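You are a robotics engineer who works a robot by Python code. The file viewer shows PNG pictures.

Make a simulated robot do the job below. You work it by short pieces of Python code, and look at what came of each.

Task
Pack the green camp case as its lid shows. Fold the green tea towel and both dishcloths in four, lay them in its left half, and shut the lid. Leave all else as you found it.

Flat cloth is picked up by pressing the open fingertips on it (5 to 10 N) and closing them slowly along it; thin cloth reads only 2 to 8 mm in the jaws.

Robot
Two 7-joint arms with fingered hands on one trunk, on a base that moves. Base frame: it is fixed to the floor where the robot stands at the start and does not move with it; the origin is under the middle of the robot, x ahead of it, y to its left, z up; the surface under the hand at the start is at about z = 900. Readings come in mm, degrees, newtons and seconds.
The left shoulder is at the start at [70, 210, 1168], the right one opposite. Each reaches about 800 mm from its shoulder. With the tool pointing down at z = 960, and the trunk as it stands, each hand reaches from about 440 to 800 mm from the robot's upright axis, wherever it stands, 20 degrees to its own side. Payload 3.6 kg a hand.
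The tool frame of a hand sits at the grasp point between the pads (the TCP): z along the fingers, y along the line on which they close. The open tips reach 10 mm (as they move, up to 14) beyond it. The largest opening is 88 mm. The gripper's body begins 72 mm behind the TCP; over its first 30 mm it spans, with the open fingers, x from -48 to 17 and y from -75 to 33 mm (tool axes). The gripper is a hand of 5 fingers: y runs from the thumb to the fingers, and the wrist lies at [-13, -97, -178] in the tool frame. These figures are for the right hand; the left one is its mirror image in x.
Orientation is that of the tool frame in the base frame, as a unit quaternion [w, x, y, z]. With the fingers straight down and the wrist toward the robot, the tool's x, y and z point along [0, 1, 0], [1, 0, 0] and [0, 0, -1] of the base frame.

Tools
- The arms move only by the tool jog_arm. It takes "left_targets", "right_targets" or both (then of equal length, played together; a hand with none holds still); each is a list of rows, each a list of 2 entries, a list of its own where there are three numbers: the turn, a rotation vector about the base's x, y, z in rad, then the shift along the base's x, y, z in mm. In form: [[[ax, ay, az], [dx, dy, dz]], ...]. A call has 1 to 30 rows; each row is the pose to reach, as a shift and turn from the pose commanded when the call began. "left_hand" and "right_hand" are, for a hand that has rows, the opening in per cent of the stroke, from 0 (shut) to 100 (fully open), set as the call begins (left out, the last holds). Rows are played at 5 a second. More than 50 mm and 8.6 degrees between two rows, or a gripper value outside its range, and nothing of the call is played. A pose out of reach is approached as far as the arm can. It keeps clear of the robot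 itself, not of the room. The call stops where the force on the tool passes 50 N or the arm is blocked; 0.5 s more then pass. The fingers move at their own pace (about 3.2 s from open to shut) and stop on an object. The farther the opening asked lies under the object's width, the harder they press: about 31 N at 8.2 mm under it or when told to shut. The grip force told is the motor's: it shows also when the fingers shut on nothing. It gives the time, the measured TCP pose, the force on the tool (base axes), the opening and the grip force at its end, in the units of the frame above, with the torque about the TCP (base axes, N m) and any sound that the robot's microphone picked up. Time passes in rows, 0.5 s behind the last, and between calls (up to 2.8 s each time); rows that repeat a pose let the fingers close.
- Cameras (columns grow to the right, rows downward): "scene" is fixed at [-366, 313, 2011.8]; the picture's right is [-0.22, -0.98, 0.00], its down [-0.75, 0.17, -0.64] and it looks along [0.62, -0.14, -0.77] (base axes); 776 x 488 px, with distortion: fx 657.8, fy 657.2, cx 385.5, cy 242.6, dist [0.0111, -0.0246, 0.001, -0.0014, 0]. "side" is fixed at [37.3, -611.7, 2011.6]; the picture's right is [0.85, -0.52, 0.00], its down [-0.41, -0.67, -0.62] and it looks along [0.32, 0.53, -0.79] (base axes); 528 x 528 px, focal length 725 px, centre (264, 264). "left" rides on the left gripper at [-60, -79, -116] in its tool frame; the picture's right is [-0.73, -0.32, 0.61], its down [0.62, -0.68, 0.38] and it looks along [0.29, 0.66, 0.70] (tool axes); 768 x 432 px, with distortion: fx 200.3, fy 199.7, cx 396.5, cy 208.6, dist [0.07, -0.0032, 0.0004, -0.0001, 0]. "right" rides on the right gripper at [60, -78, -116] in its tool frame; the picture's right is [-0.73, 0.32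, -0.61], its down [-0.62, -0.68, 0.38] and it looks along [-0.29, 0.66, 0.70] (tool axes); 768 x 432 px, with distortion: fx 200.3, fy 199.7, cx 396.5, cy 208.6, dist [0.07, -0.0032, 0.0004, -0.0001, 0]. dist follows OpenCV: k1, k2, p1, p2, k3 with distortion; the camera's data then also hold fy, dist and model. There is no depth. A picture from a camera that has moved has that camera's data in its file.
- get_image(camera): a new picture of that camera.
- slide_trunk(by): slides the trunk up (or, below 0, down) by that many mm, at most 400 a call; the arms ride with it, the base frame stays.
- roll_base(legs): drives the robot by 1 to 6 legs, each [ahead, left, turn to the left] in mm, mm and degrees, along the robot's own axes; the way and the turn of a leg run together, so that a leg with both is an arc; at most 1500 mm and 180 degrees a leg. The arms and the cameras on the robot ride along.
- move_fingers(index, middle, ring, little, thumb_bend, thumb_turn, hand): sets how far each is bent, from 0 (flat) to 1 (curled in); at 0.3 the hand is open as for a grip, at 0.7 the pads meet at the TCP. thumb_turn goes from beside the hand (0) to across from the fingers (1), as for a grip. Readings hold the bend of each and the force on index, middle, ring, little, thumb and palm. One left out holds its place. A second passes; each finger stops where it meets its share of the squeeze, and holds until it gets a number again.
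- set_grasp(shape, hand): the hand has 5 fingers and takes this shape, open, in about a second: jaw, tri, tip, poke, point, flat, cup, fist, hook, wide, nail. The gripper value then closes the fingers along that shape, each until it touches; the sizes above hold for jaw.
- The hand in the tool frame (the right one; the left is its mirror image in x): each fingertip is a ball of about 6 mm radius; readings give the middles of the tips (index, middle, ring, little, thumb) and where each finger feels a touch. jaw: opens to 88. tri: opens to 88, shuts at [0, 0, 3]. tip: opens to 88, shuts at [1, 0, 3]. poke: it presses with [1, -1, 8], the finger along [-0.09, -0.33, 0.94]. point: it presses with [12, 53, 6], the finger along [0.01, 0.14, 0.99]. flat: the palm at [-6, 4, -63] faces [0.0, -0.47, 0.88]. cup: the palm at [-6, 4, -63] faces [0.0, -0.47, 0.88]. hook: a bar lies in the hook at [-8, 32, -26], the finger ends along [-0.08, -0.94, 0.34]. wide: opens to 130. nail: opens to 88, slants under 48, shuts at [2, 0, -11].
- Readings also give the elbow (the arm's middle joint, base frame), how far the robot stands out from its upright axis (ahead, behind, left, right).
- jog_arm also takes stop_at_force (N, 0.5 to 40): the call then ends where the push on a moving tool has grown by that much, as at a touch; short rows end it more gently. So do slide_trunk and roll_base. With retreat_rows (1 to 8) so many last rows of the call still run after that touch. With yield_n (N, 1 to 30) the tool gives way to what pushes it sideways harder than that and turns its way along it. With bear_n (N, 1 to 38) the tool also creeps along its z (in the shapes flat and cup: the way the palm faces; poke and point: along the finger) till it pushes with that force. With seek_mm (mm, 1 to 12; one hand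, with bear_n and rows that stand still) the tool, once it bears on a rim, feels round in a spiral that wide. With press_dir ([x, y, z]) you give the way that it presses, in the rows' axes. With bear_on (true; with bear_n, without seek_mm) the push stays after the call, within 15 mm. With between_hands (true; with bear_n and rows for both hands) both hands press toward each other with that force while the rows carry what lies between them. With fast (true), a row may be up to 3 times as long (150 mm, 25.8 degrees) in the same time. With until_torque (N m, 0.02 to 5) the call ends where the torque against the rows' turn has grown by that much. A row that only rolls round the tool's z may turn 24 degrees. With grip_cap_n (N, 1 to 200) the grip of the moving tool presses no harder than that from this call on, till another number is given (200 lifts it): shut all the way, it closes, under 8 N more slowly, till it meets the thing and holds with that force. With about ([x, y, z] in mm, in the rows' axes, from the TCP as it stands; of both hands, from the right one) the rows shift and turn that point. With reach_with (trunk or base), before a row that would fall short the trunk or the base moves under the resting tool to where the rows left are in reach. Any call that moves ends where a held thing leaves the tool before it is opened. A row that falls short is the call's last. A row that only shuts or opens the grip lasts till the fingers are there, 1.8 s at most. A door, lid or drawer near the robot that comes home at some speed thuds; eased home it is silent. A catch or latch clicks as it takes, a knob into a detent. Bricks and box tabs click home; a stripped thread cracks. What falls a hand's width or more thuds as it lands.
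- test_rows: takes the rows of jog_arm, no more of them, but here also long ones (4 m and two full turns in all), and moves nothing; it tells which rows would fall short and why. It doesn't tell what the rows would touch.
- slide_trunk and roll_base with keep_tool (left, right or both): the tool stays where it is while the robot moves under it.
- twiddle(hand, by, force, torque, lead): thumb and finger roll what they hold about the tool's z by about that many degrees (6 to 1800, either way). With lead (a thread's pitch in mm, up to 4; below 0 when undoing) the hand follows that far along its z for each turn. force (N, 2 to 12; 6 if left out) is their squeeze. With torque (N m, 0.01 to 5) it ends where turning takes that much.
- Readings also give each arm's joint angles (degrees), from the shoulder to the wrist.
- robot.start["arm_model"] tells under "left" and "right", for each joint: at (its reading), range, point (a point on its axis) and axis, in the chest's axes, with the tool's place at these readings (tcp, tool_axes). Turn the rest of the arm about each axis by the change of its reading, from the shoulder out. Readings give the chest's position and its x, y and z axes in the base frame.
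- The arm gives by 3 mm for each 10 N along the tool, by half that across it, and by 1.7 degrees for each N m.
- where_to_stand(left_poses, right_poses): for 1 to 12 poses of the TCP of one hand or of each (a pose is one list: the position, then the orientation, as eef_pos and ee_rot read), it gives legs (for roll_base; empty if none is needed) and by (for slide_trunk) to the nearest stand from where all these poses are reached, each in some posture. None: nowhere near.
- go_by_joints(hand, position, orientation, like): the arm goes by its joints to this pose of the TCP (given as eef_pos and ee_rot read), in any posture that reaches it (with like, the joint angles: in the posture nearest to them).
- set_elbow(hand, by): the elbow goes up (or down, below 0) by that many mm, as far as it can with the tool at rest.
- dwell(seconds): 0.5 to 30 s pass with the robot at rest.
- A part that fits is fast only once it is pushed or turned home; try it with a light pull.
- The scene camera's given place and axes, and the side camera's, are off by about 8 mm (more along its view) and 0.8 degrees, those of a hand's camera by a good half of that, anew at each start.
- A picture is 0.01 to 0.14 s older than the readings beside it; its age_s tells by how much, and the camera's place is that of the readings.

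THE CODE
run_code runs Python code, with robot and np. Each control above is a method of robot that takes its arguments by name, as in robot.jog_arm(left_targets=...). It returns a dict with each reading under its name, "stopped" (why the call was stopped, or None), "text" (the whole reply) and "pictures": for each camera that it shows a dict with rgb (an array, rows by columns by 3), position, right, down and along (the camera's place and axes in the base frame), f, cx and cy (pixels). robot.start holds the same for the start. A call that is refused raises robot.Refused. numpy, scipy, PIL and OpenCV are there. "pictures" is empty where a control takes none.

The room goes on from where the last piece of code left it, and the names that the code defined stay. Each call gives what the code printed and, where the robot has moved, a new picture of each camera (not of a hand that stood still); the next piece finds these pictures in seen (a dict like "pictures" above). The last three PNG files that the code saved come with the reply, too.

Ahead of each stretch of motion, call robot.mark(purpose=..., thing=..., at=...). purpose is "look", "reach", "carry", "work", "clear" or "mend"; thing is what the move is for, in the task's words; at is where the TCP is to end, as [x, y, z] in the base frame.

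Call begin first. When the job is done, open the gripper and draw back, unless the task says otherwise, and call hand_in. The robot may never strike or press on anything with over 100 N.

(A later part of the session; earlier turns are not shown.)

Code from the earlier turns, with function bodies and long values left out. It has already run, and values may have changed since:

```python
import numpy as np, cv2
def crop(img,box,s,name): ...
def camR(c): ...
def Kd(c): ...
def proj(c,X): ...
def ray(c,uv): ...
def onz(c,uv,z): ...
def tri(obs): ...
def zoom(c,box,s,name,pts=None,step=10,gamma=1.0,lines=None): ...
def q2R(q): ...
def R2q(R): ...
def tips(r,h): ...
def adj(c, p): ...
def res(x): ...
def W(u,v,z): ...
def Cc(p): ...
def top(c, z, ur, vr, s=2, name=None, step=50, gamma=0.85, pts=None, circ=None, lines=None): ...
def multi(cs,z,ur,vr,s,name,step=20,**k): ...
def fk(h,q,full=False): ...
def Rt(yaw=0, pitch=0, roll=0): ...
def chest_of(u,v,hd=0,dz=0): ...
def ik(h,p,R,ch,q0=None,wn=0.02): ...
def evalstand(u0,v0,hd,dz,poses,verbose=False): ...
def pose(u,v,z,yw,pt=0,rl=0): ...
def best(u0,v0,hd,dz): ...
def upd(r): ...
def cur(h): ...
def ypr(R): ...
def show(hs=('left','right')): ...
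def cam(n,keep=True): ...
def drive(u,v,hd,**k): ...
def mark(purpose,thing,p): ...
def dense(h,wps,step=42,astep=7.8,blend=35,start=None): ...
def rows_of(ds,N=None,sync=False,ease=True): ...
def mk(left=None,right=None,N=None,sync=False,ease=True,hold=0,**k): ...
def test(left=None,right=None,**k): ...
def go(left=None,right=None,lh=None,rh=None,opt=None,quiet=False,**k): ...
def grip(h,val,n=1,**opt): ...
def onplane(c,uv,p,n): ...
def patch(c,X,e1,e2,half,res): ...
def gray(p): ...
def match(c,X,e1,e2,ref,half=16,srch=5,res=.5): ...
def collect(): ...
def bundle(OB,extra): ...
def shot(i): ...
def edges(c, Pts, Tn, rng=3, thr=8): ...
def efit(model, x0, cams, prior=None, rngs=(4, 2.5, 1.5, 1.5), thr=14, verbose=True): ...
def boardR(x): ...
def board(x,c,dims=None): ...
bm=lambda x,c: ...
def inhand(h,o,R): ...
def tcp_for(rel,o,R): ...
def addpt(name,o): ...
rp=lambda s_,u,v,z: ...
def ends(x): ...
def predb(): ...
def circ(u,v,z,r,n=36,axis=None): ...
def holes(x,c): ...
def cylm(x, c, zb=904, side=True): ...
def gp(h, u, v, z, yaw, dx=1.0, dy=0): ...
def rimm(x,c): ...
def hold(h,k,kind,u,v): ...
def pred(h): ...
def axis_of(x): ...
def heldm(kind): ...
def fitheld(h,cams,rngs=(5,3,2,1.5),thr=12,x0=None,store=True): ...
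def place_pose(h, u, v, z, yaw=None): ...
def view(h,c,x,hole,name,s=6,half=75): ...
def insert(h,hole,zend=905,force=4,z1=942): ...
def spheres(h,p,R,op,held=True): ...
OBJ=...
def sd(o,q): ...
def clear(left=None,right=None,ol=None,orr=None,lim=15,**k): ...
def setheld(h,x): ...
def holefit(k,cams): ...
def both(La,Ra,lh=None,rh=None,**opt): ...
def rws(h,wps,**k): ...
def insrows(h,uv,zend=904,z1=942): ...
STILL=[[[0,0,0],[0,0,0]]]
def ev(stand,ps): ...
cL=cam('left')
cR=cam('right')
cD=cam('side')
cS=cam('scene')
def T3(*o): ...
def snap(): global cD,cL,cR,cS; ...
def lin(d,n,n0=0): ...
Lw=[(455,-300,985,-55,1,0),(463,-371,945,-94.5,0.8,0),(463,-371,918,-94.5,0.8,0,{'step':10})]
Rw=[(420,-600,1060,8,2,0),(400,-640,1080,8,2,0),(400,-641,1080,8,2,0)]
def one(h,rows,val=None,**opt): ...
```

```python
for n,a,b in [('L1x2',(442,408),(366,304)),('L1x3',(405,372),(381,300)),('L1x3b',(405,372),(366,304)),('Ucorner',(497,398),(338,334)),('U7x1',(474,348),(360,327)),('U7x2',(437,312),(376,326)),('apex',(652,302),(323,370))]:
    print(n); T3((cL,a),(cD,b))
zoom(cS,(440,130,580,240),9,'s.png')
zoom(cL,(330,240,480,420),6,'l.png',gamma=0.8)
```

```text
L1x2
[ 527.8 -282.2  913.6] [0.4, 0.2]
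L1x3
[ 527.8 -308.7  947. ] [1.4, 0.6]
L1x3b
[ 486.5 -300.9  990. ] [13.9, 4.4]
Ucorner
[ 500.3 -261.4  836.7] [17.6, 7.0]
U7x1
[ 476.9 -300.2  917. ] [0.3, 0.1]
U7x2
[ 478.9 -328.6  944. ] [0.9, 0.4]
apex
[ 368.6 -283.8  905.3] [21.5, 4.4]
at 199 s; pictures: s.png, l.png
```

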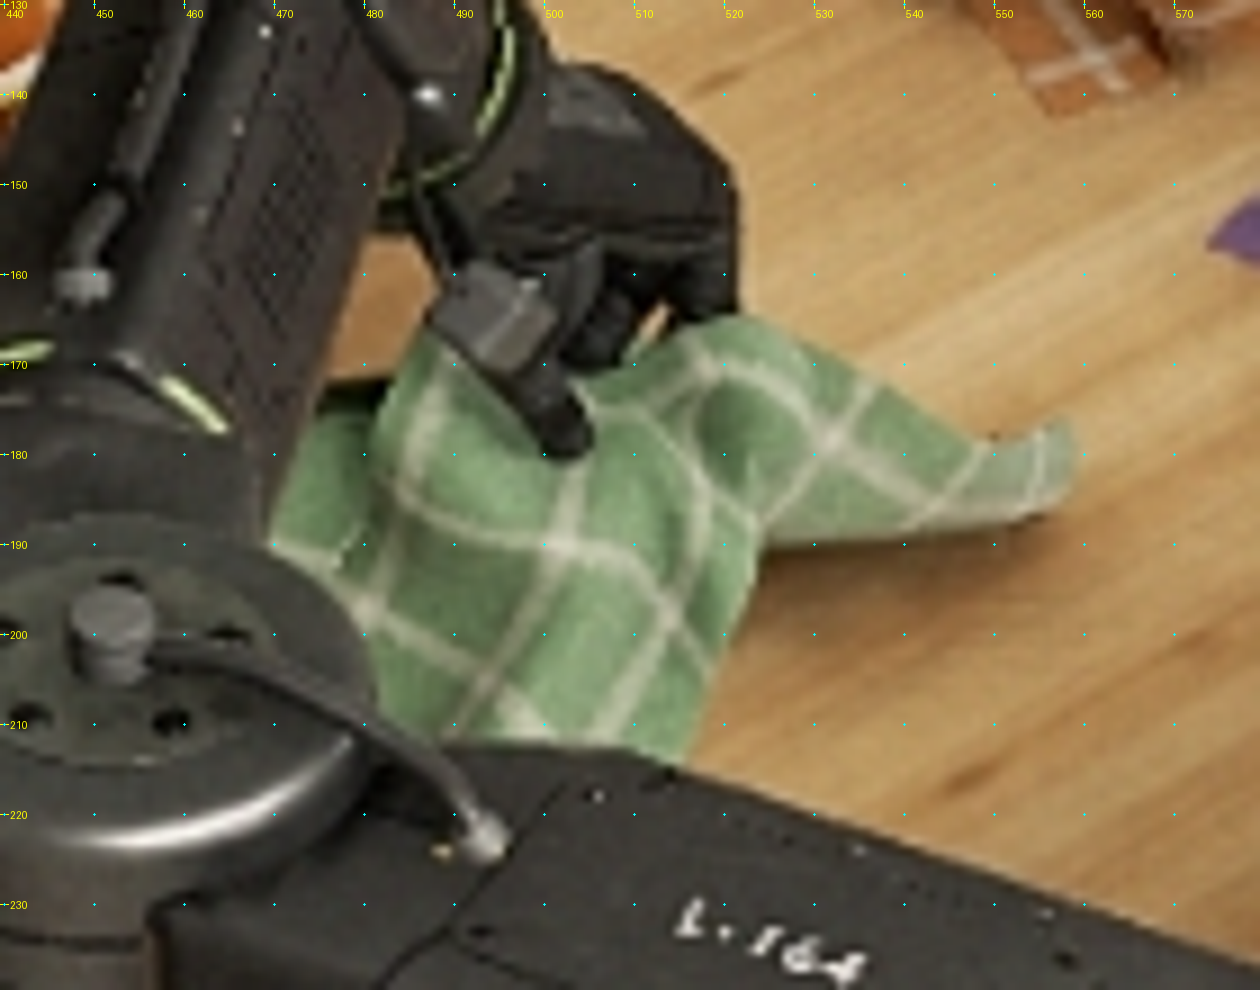

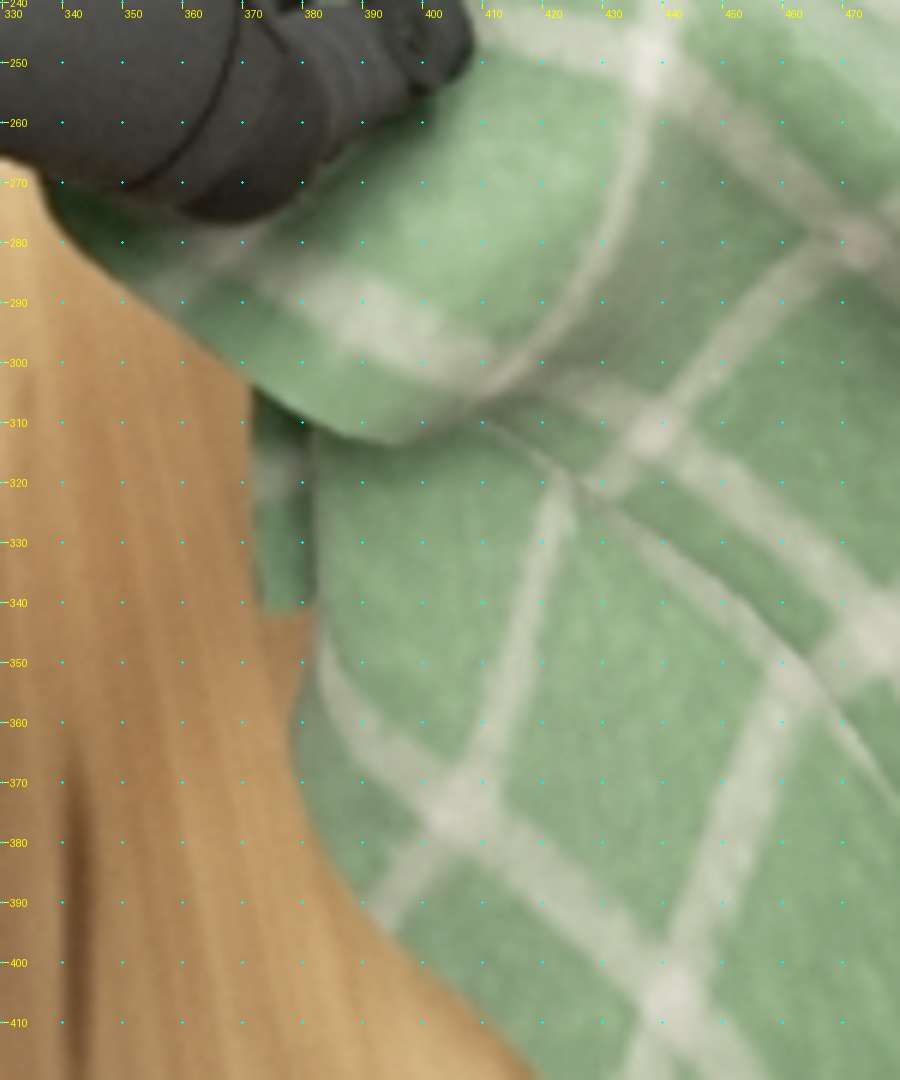

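```python
go(left=[(463,-372,1060,-94.5,0.8,0)],step=18)
snap()
zoom(cL,(250,100,700,432),3,'l.png',gamma=0.9)
zoom(cR,(0,0,400,260),3,'r.png',gamma=0.9)
zoom(cD,(280,240,528,440),5,'d.png')
```

```text
t 201.1 stopped None base [ -73.4 -394.7] -0.4 chest z 1249.7 []
  left [ 463.1 -372.1 1059.9] [-94.2   0.5   0. ] F [-0.1 -0.5  0. ] T [0.08, -0.03, -0.04] open 5.1 grip 22.1 ff [0.1, 0.0, 0.1, 0.0, 0.0, 0.1] q [89.0, 30.0, -90.0, 82.0, 116.0, -62.0, -48.0] elb [ 281.  -59. 1243.]
at 201 s; pictures: scene, left, side, l.png, r.png, d.png
```

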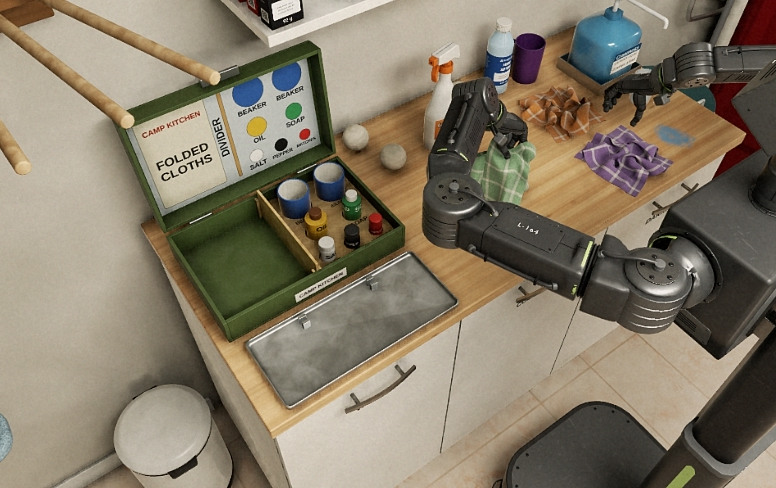

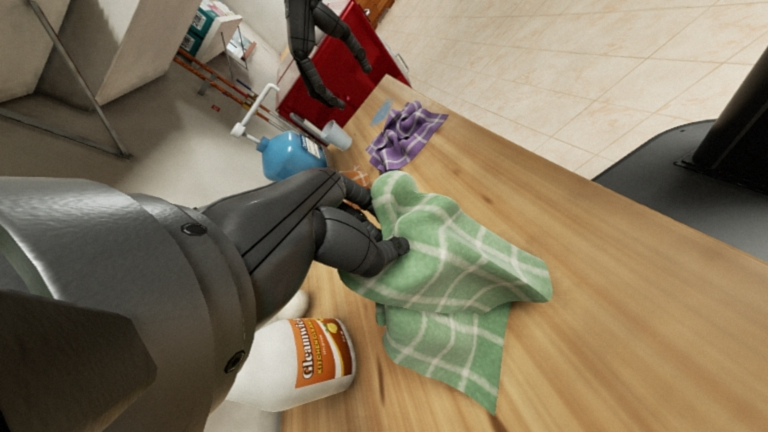

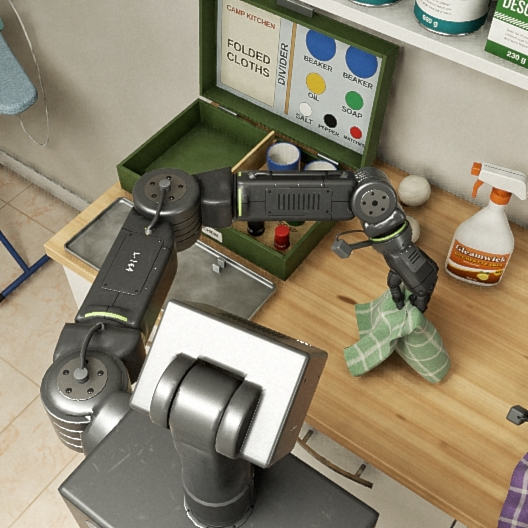

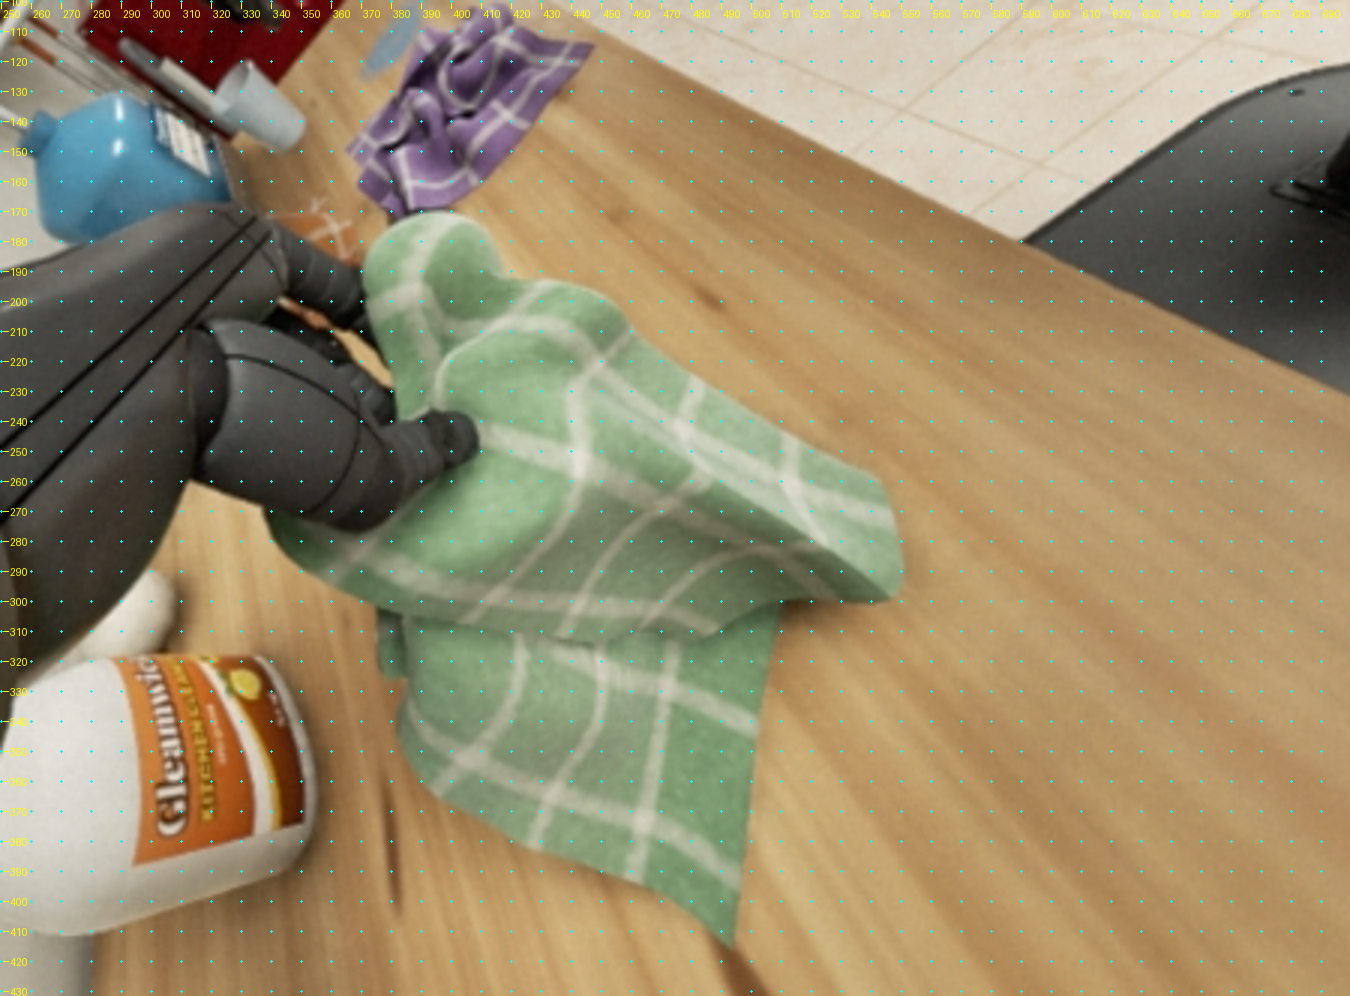

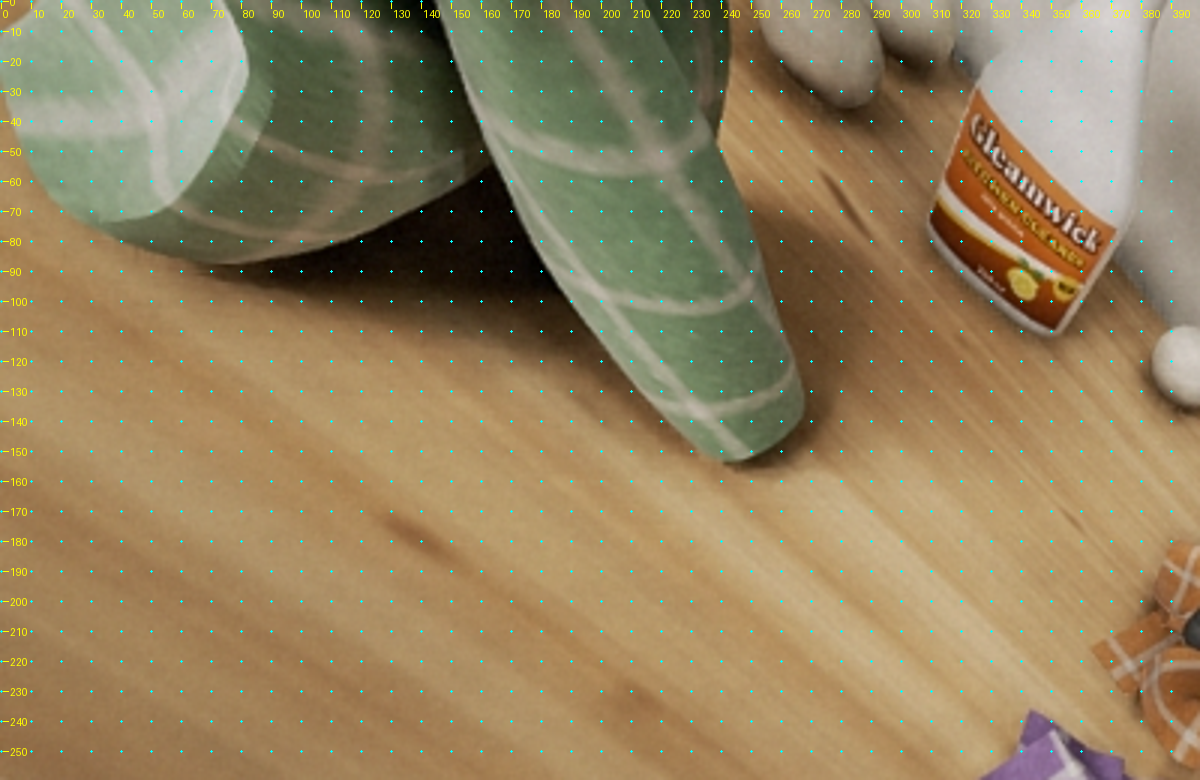

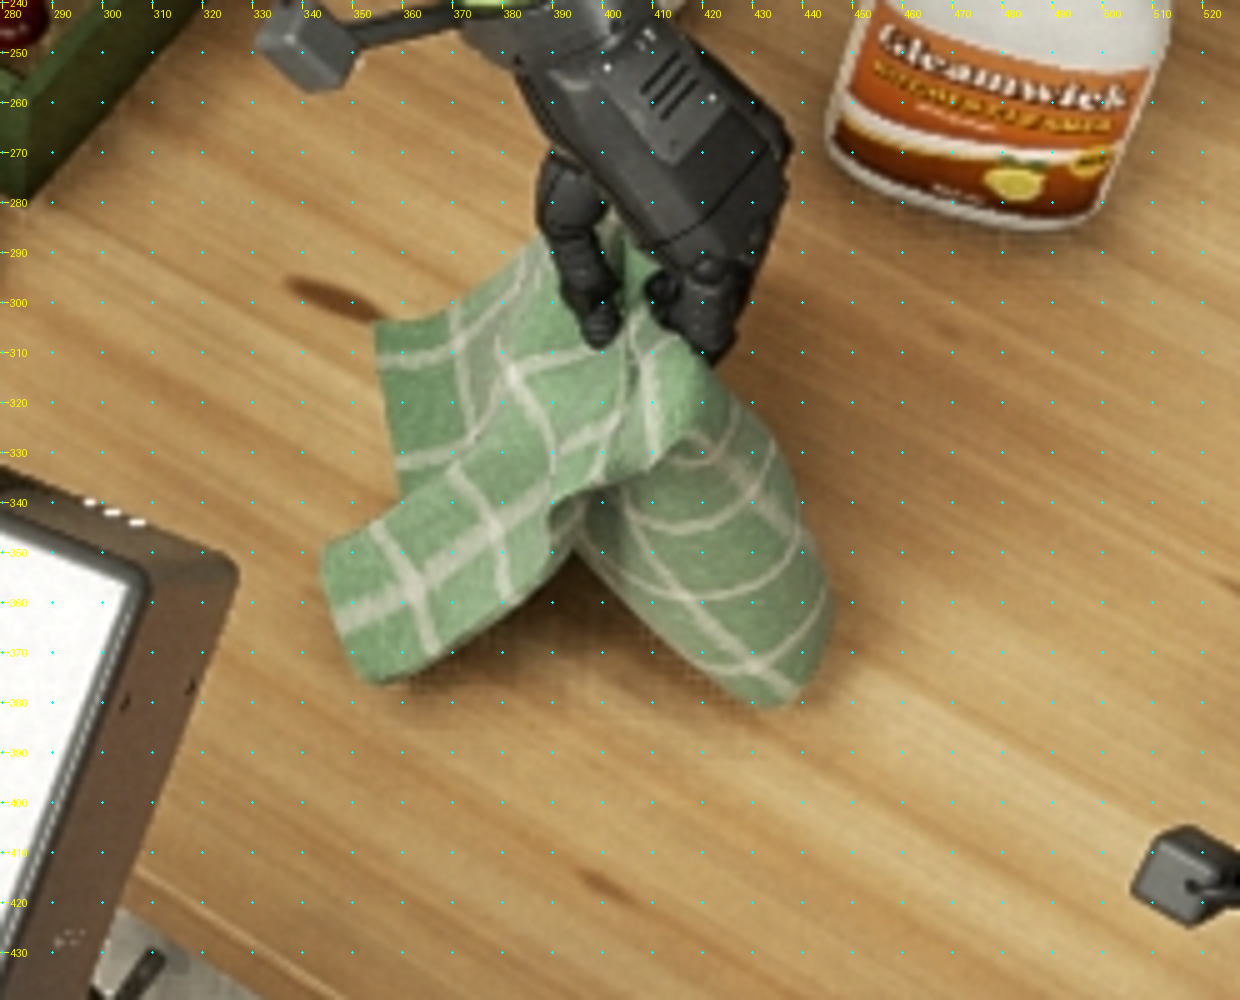

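```python
for n,a,b in [('Lcor',(492,415),(353,304)),('L1x1',(462,374),(369,309)),('L1x2',(433,365),(380,299)),('L1x3',(404,352),(386,290)),('L1x3',(404,352),(389,286)),('L2x1',(471,329),(372,327)),('Ucor',(484,311),(374,325))]:
    print(n); T3((cL,a),(cD,b))
zoom(cS,(450,120,570,230),9,'s.png')
zoom(cD,(335,270,455,390),9,'d.png')
```

```text
Lcor
[ 523.6 -260.5  901.4] [2.2, 0.9]
L1x1
[ 525.  -293.8  914.3] [3.5, 1.9]
L1x2
[ 528.7 -308.5  955.5] [4.0, 2.2]
L1x3
[ 516.7 -319.8 1008.8] [7.1, 3.4]
L1x3
[ 521.6 -320.3 1009.1] [1.8, 0.9]
L2x1
[ 488.9 -319.7  921.2] [2.6, 1.4]
Ucor
[ 462.5 -324.9  960. ] [7.0, 3.4]
at 201 s; pictures: s.png, d.png
```

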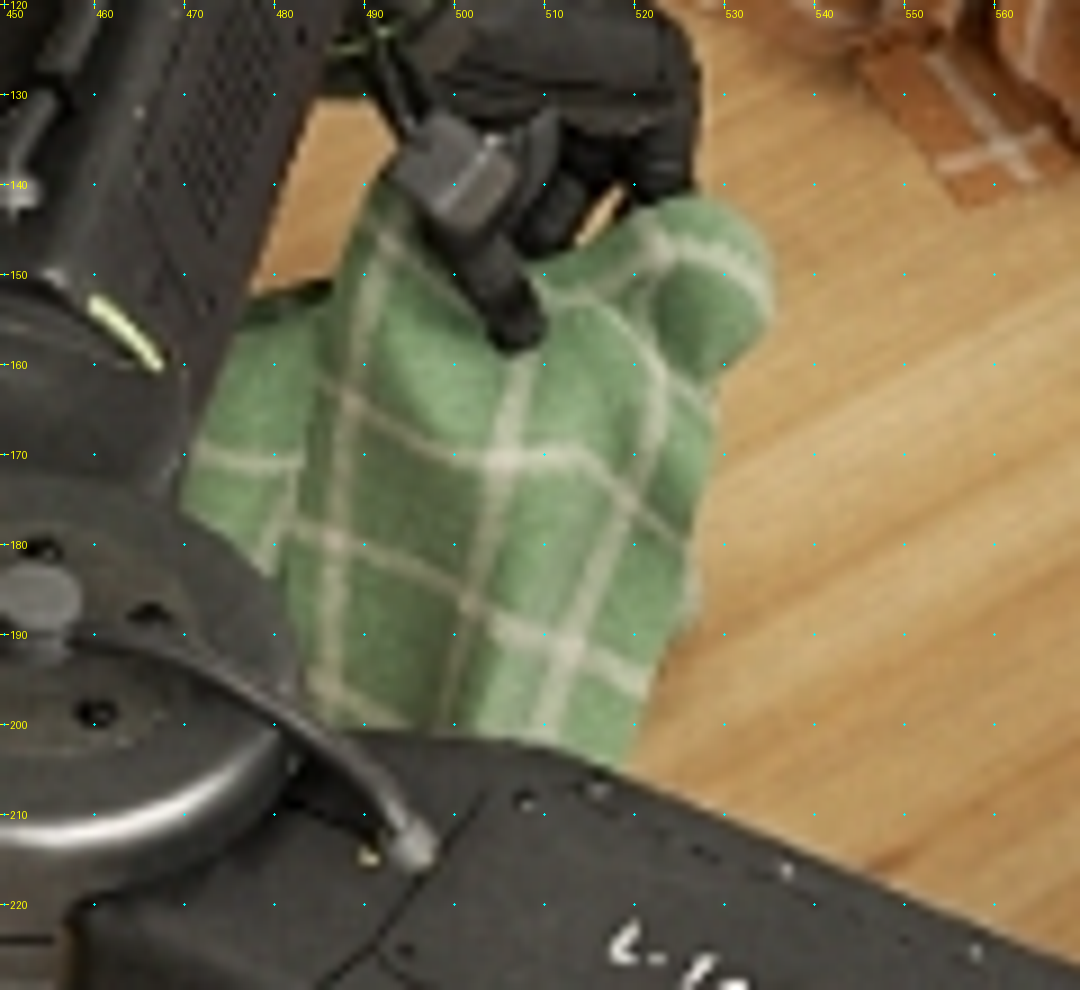

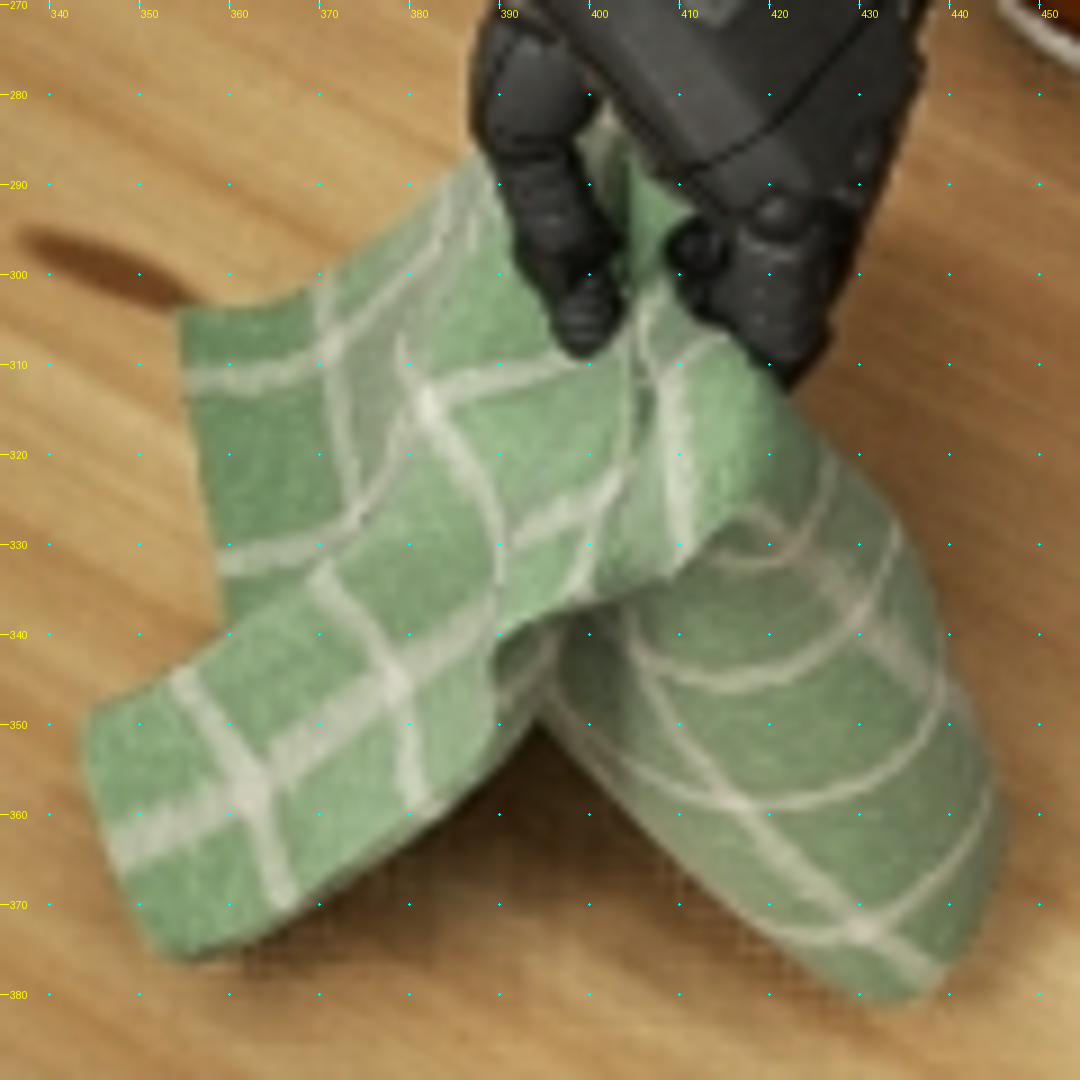

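```python
Lw=[(463,-370,1130,-94.5,0.8,0),(470,-330,1175,-60,6,0),(480,-280,1185,-20,10,0)]
clear(Lw,None,ol=0)
for st in [(0,20,0,80),(-10,40,-5,80),(-24,59,-7,80),(0,0,0,40),(0,59,-7,40)]:
    ev(st,[('left','a',715,183,1180,0,15,0),('left','b',715,183,1100,0,15,0),('left','c',620,183,1000,0,10,0),('left','d',550,183,925,0,10,0),('left','e',700,183,925,0,0,0),('left','f',470,183,1180,0,10,0)])
print(OBJ)
```

```text
13 rows; hands apart 218 {}
every row is in reach
(0, 20, 0, 80) l.a:22 l.b:24 l.c:20 l.d:17 l.e:28 l.f:9
(-10, 40, -5, 80) l.a:21 l.b:23 l.c:19 l.d:15 l.e:28 l.f:7
(-24, 59, -7, 80) l.a:21 l.b:23 l.c:19 l.d:15 l.e:28 l.f:7
(0, 0, 0, 40) l.a:22 l.b:24 l.c:20 l.d:17 l.e:26 l.f:8
(0, 59, -7, 40) l.a:19 l.b:21 l.c:16 l.d:11 l.e:24 l.f:5
{'div': ('box', (499, 745), (77, 84), 986), 'wF': ('box', (491, 499), (-129, 289), 967), 'wB': ('box', (747, 756), (-129, 289), 967), 'wR': ('box', (491, 756), (-129, -120), 967), 'wL': ('box', (491, 756), (281, 289), 967), 'lidR': ('box', (762, 830), (-129, -120), 1235), 'lidL': ('box', (762, 830), (281, 289), 1235), 'lid': ('box', (806, 850), (-129, 289), 1235), 'oil': ('cyl', (609, 19), 22.4, 983), 'oilcap': ('cyl', (609, 19), 12.6, 1002), 'spray': ('cyl', (728, -410), 52, 1150), 'ball2': ('cyl', (711, -255), 30, 962), 'ball1': ('cyl', (817, -221), 30, 962), 'bkL': ('cyl', (695.6, 19), 33, 993), 'soap': ('cyl', (608.6, -71), 19.5, 983), 'soapcap': ('cyl', (608.6, -71), 12, 1003), 'salt': ('cyl', (539.9, 36), 15.5, 981), 'pep': ('cyl', (539.8, -25.3), 15.5, 981), 'bkR': ('cyl', (695.5, -70.2), 33, 993), 'match': ('cyl', (539.6, -86), 13.7, 977)}
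at 202 s; pictures: scene, side
```

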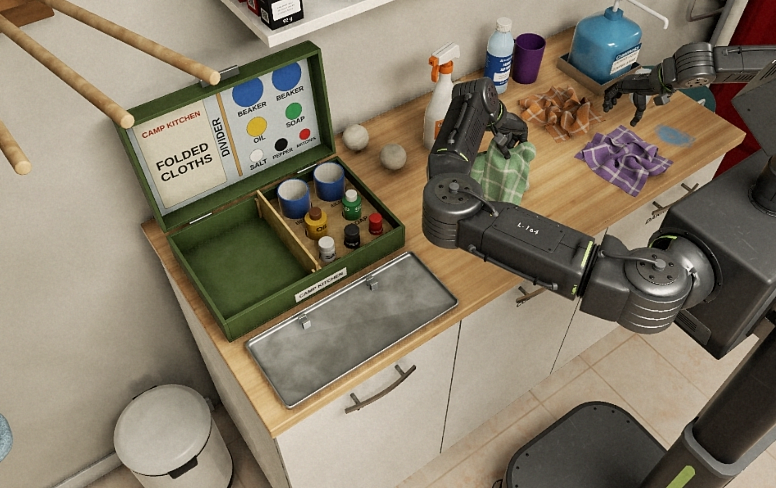

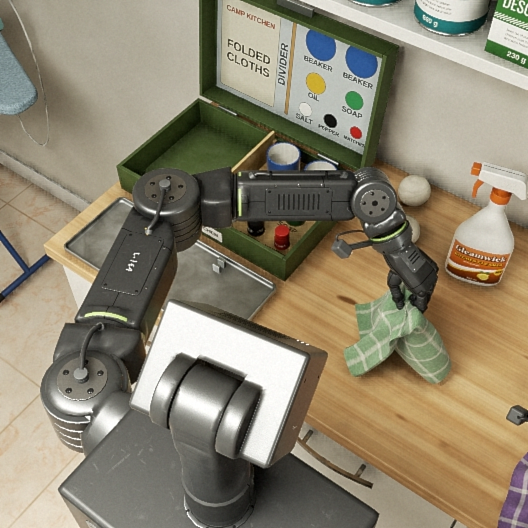

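```python
mark('carry','green tea towel',(463,-371,1160))
go(left=[(463,-371,1160,-94.5,0.8,0)],step=25,hold=2)
snap()
zoom(cL,(300,130,600,400),4,'l.png',gamma=0.9)
zoom(cS,(440,70,580,220),7,'s.png')
zoom(cD,(335,220,475,390),7,'d.png')
```

```text
t 204.1 stopped None base [ -73.4 -394.7] -0.4 chest z 1249.9 []
  left [ 463.6 -371.7 1160. ] [-94.7   0.9  -0.3] F [-0.5 -0.3 -0.7] T [0.01, -0.05, -0.01] open 5.1 grip 22.3 ff [0.0, 0.1, 0.0, 0.1, 0.0, 0.0] q [97.0, 28.0, -85.0, 79.0, 121.0, -71.0, -45.0] elb [ 281.  -64. 1289.]
at 204 s; pictures: scene, left, side, l.png, s.png, d.png
```

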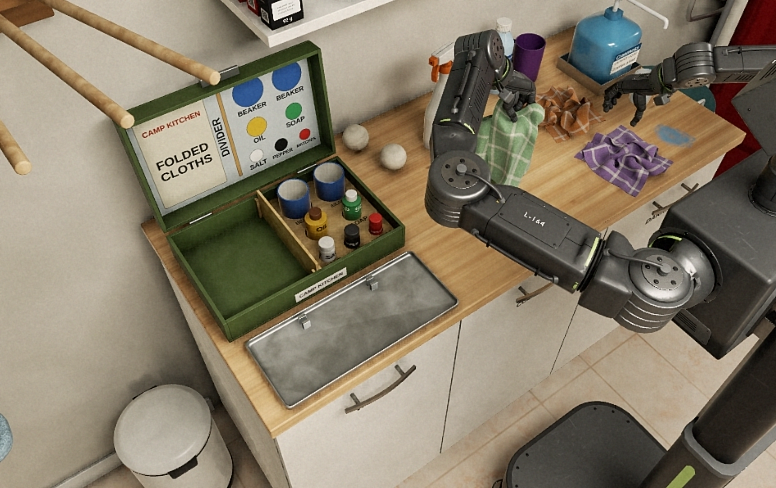

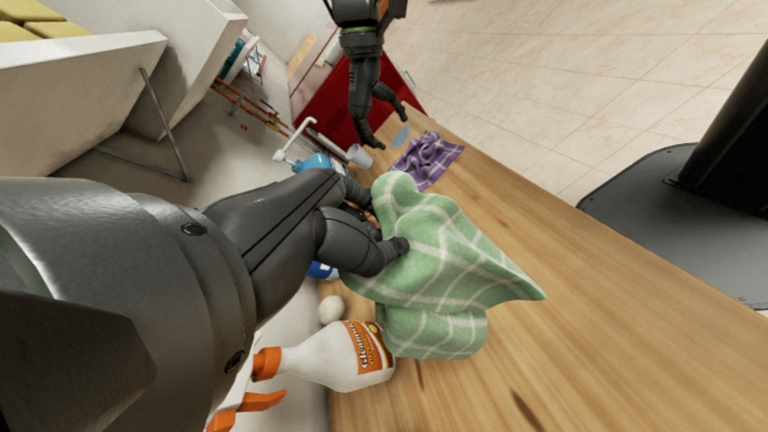

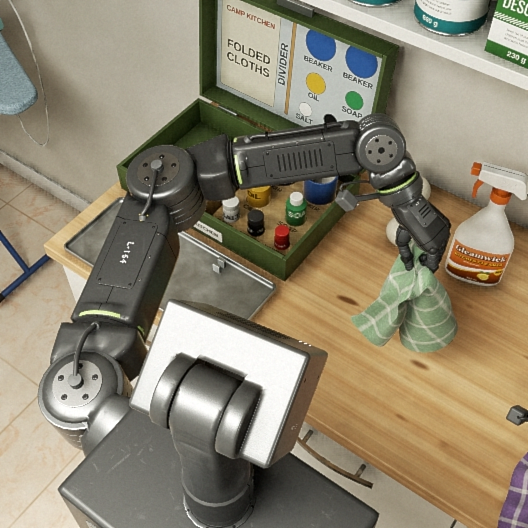

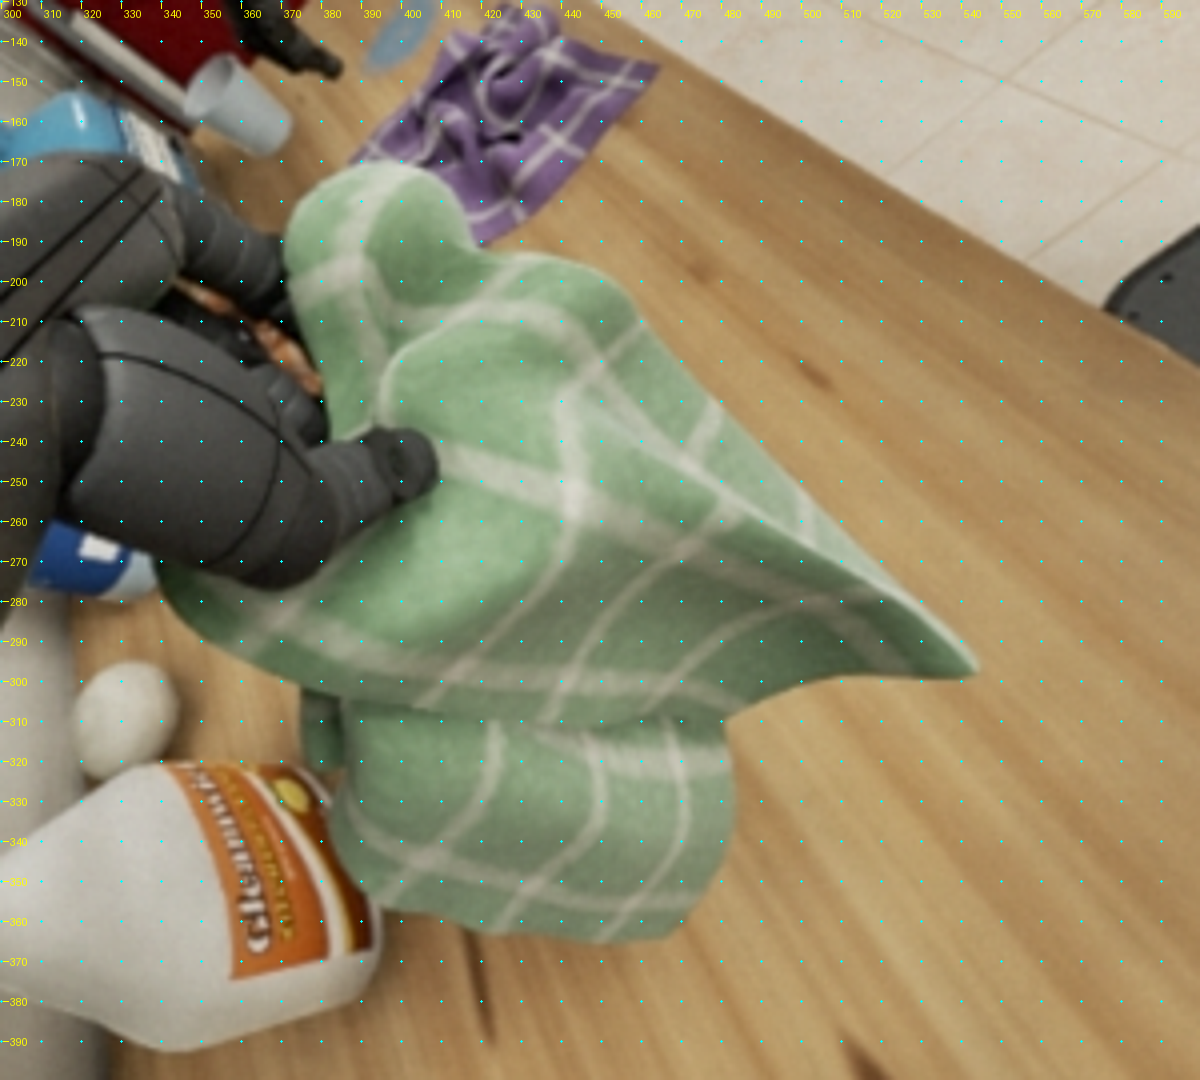

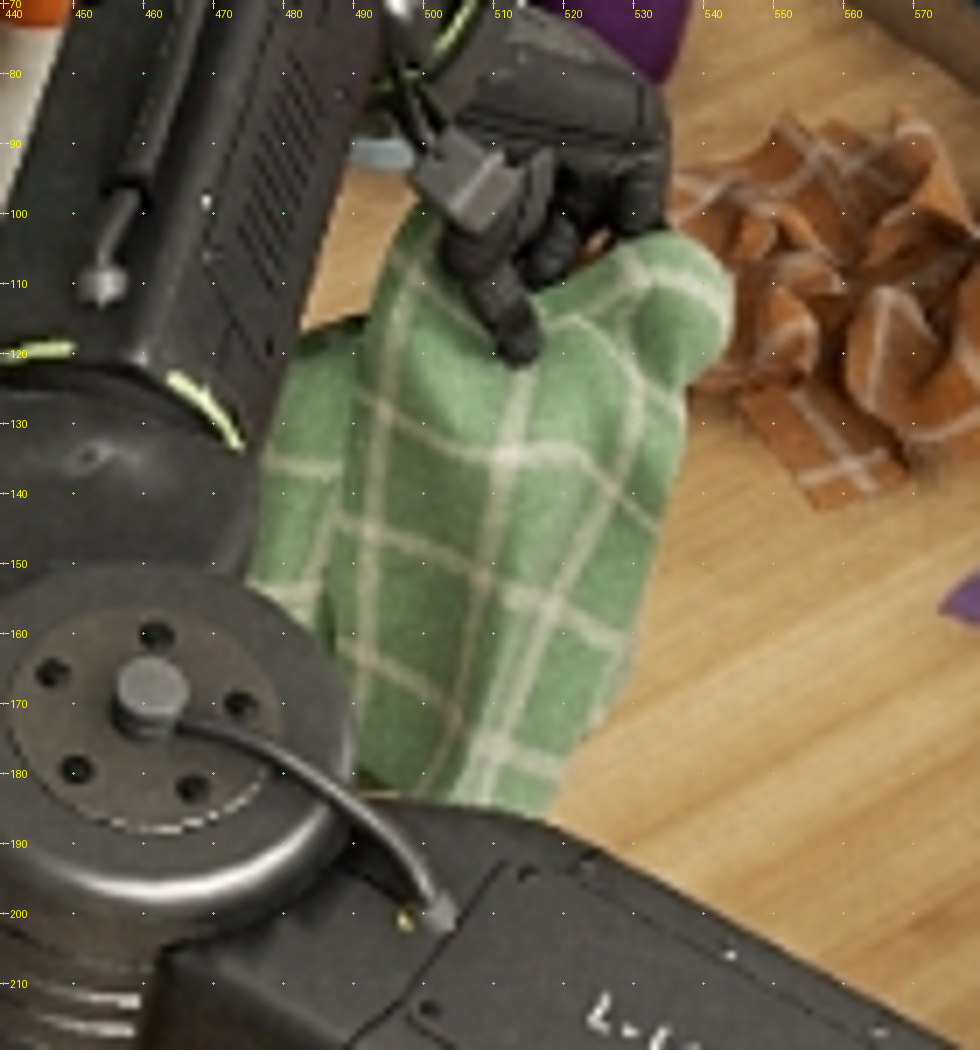

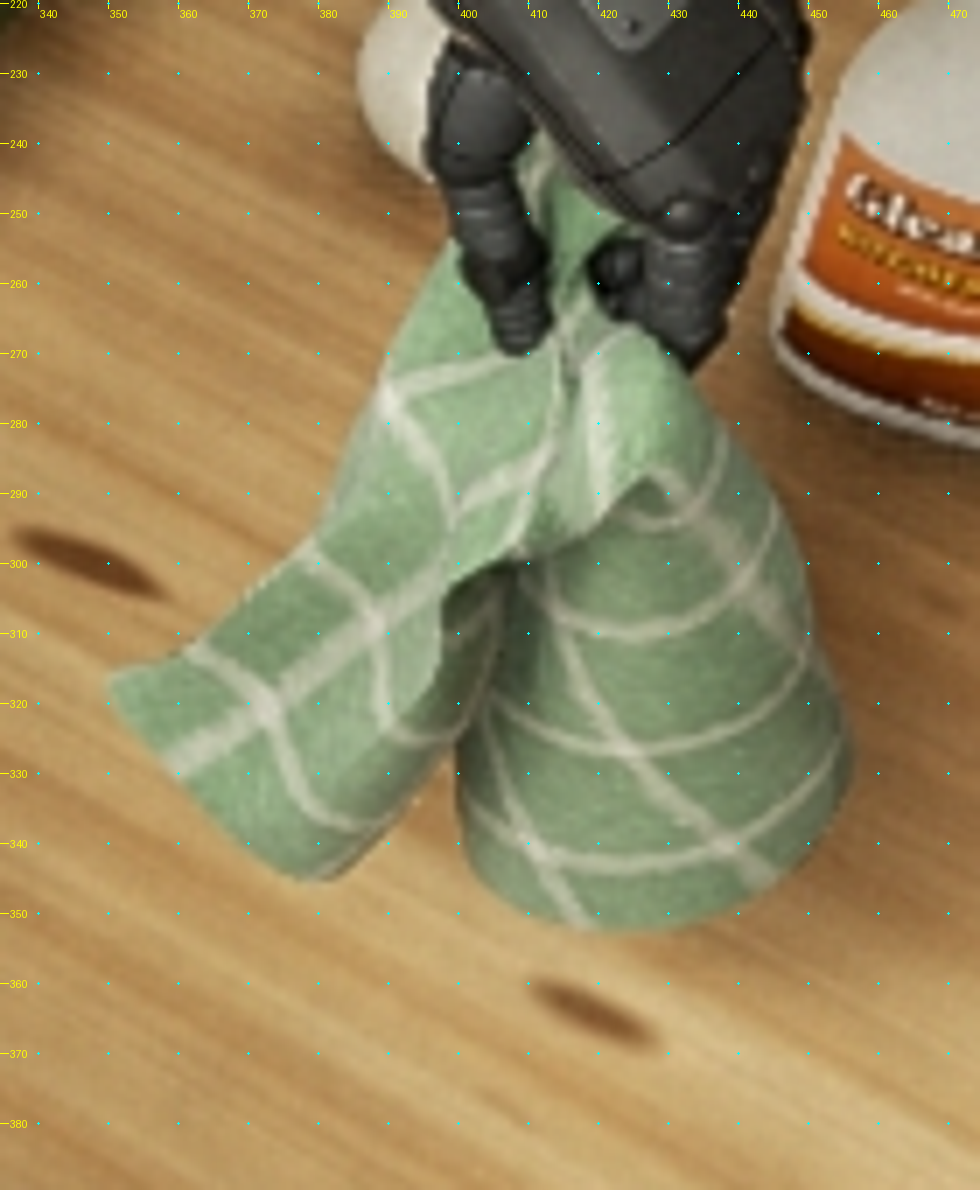

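```python
zoom(cS,(240,240,420,380),6,'s.png')
for uv in [(305,316),(305,326),(373,277),(373,288)]:
    print(uv,[np.round(Cc(onz(cS,uv,z)),0) if np.abs(onz(cS,uv,z)).max()>0 else 0 for z in (903,930)])
for st in [(-40,10,0,80),(-40,10,0,40),(-30,0,0,80),(-40,40,-5,80)]:
    ev(st,[('left','a',415,173,1140,-15,15,0),('left','b',480,173,1075,-5,10,0),('left','c',600,173,995,0,5,0),('left','d',690,173,985,0,0,0),('left','e',700,173,920,0,0,0),('left','f',700,173,920,0,-10,0),('left','g',720,173,1000,0,0,0)])
```

```text
(305, 316) [array([[458., 142., 903.]]), array([[442., 149., 930.]])]
(305, 326) [array([[438., 154., 903.]]), array([[422., 160., 930.]])]
(373, 277) [array([[459., -23., 903.]]), array([[443., -12., 930.]])]
(373, 288) [array([[436.,  -7., 903.]]), array([[420.,   3., 930.]])]
(-40, 10, 0, 80) l.a:3 l.b:15 l.c:22 l.d:27 l.e:24 l.f:X35 l.g:14
(-40, 10, 0, 40) l.a:5 l.b:14 l.c:21 l.d:24 l.e:30 l.f:X22 l.g:22
(-30, 0, 0, 80) l.a:1 l.b:14 l.c:22 l.d:26 l.e:33 l.f:X21 l.g:28
(-40, 40, -5, 80) l.a:0 l.b:11 l.c:20 l.d:25 l.e:31 l.f:X12 l.g:26
at 204 s; pictures: s.png
```

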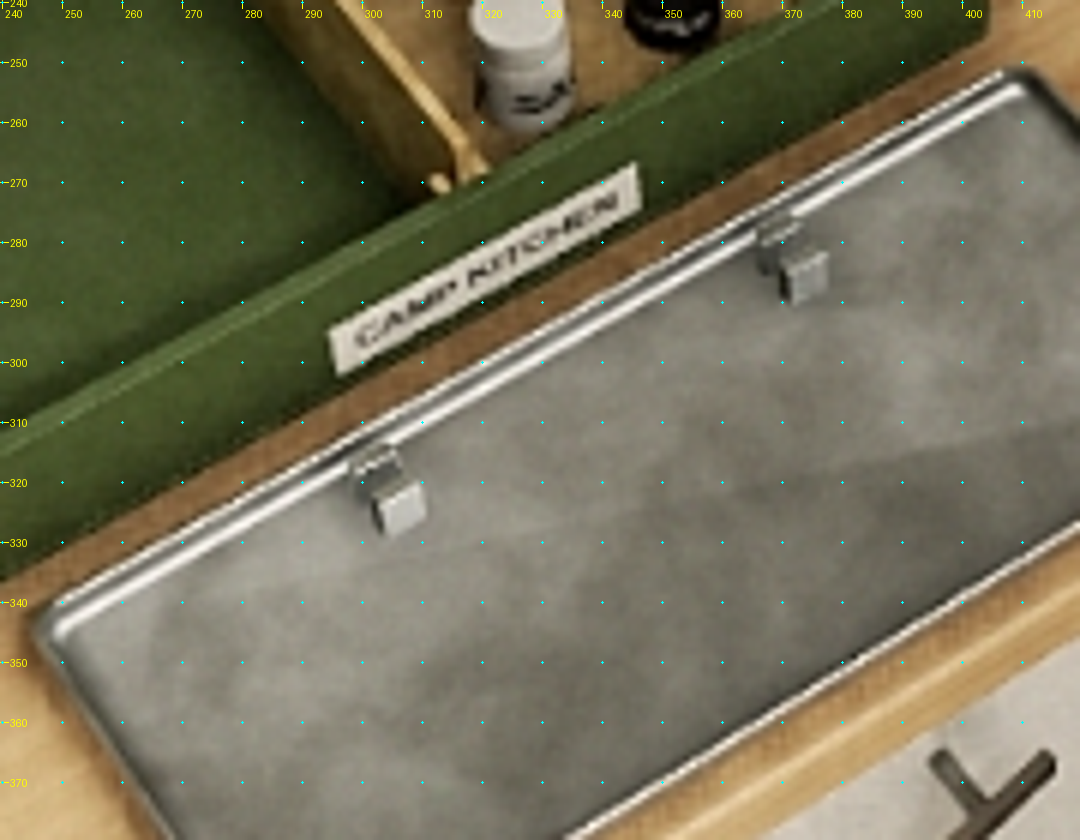

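```python
ev((-30,0,0,80),[('left','a',430,173,1195,-50,15,0),('left','a2',430,173,1195,-70,15,0),('left','b',425,173,1130,-20,15,0),('left','b2',435,173,1110,-5,18,0),('left','c',490,173,1075,0,12,0),('left','d',570,173,1050,0,8,0)])
Lw=[(440,-320,1185,-75,8,0),(387,-222,1195,-50,15,0)]
clear(Lw,None,ol=0)
```

```text
(-30, 0, 0, 80) l.a:20 l.a2:20 l.b:4 l.b2:2 l.c:12 l.d:18
8 rows; hands apart 217 {}
every row is in reach
at 206 s; pictures: scene, side
```

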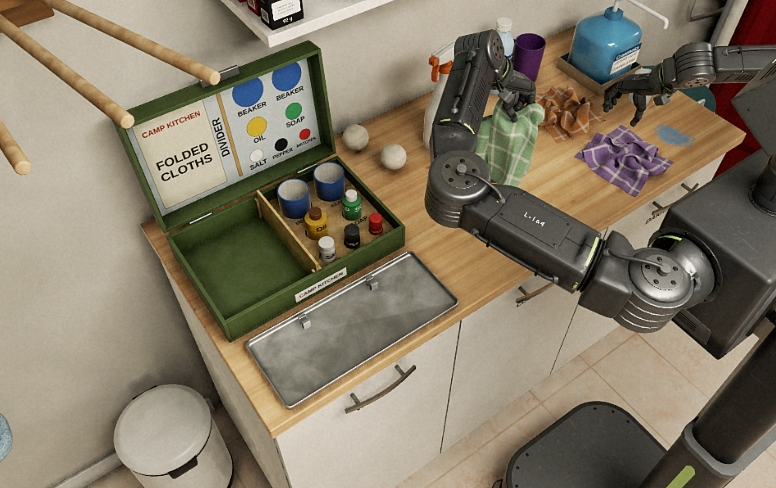

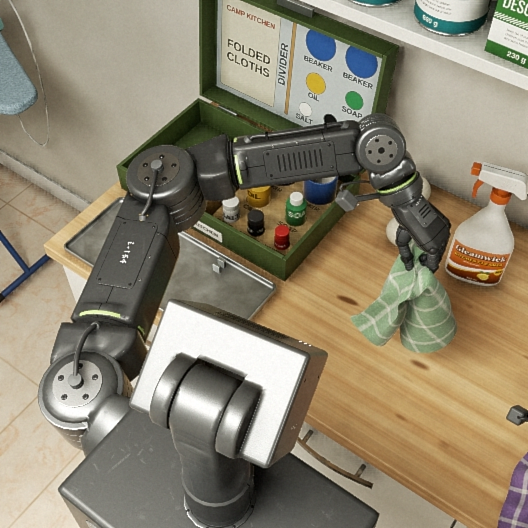

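```python
mark('carry','green tea towel',(430,173,1180))
go(left=[(440,-320,1175,-75,8,0),(387,-222,1180,-45,15,0)],step=30,astep=6)
drive(-30,0,0); show()
snap()
```

```text
t 208.5 stopped None base [ -73.4 -394.7] -0.4 chest z 1249.8 []
  left [ 386.7 -220.4 1180.3] [-45.   14.9  -0. ] F [ 0.3 -1.  -0.6] T [0.09, -0.01, 0.01] open 5.1 grip 22.4 ff [0.0, 0.1, 0.0, 0.1, 0.0, 0.0] q [104.0, 75.0, -89.0, 128.0, 91.0, -48.0, 13.0] elb [ 107.  105. 1276.]
t 211.5 stopped None base [-27.2  -4. ] -0.5 chest z 1249.8 []
  left [ 431.8  167.1 1180.2] [-45.3  15.2   0.2] F [ 0.6 -1.2 -1. ] T [0.09, -0.0, 0.0] open 5.1 grip 21.7 ff [0.0, 0.1, 0.0, 0.0, 0.0, 0.1] q [104.0, 75.0, -89.0, 129.0, 91.0, -48.0, 13.0] elb [ 153.  494. 1276.]
  right [ 443.  -252.7 1079.9] [7.6 2.2 0.2] F [-0.1 -0.2  0.1] T [0.03, 0.02, 0.0] open 52.3 grip 0.0 ff [0.1, 0.1, 0.1, 0.1, 0.1, 0.1] q [96.0, 74.0, -96.0, 130.0, 60.0, -64.0, 55.0] elb [ 147. -502. 1259.]
at 212 s; pictures: scene, right, left, side
```

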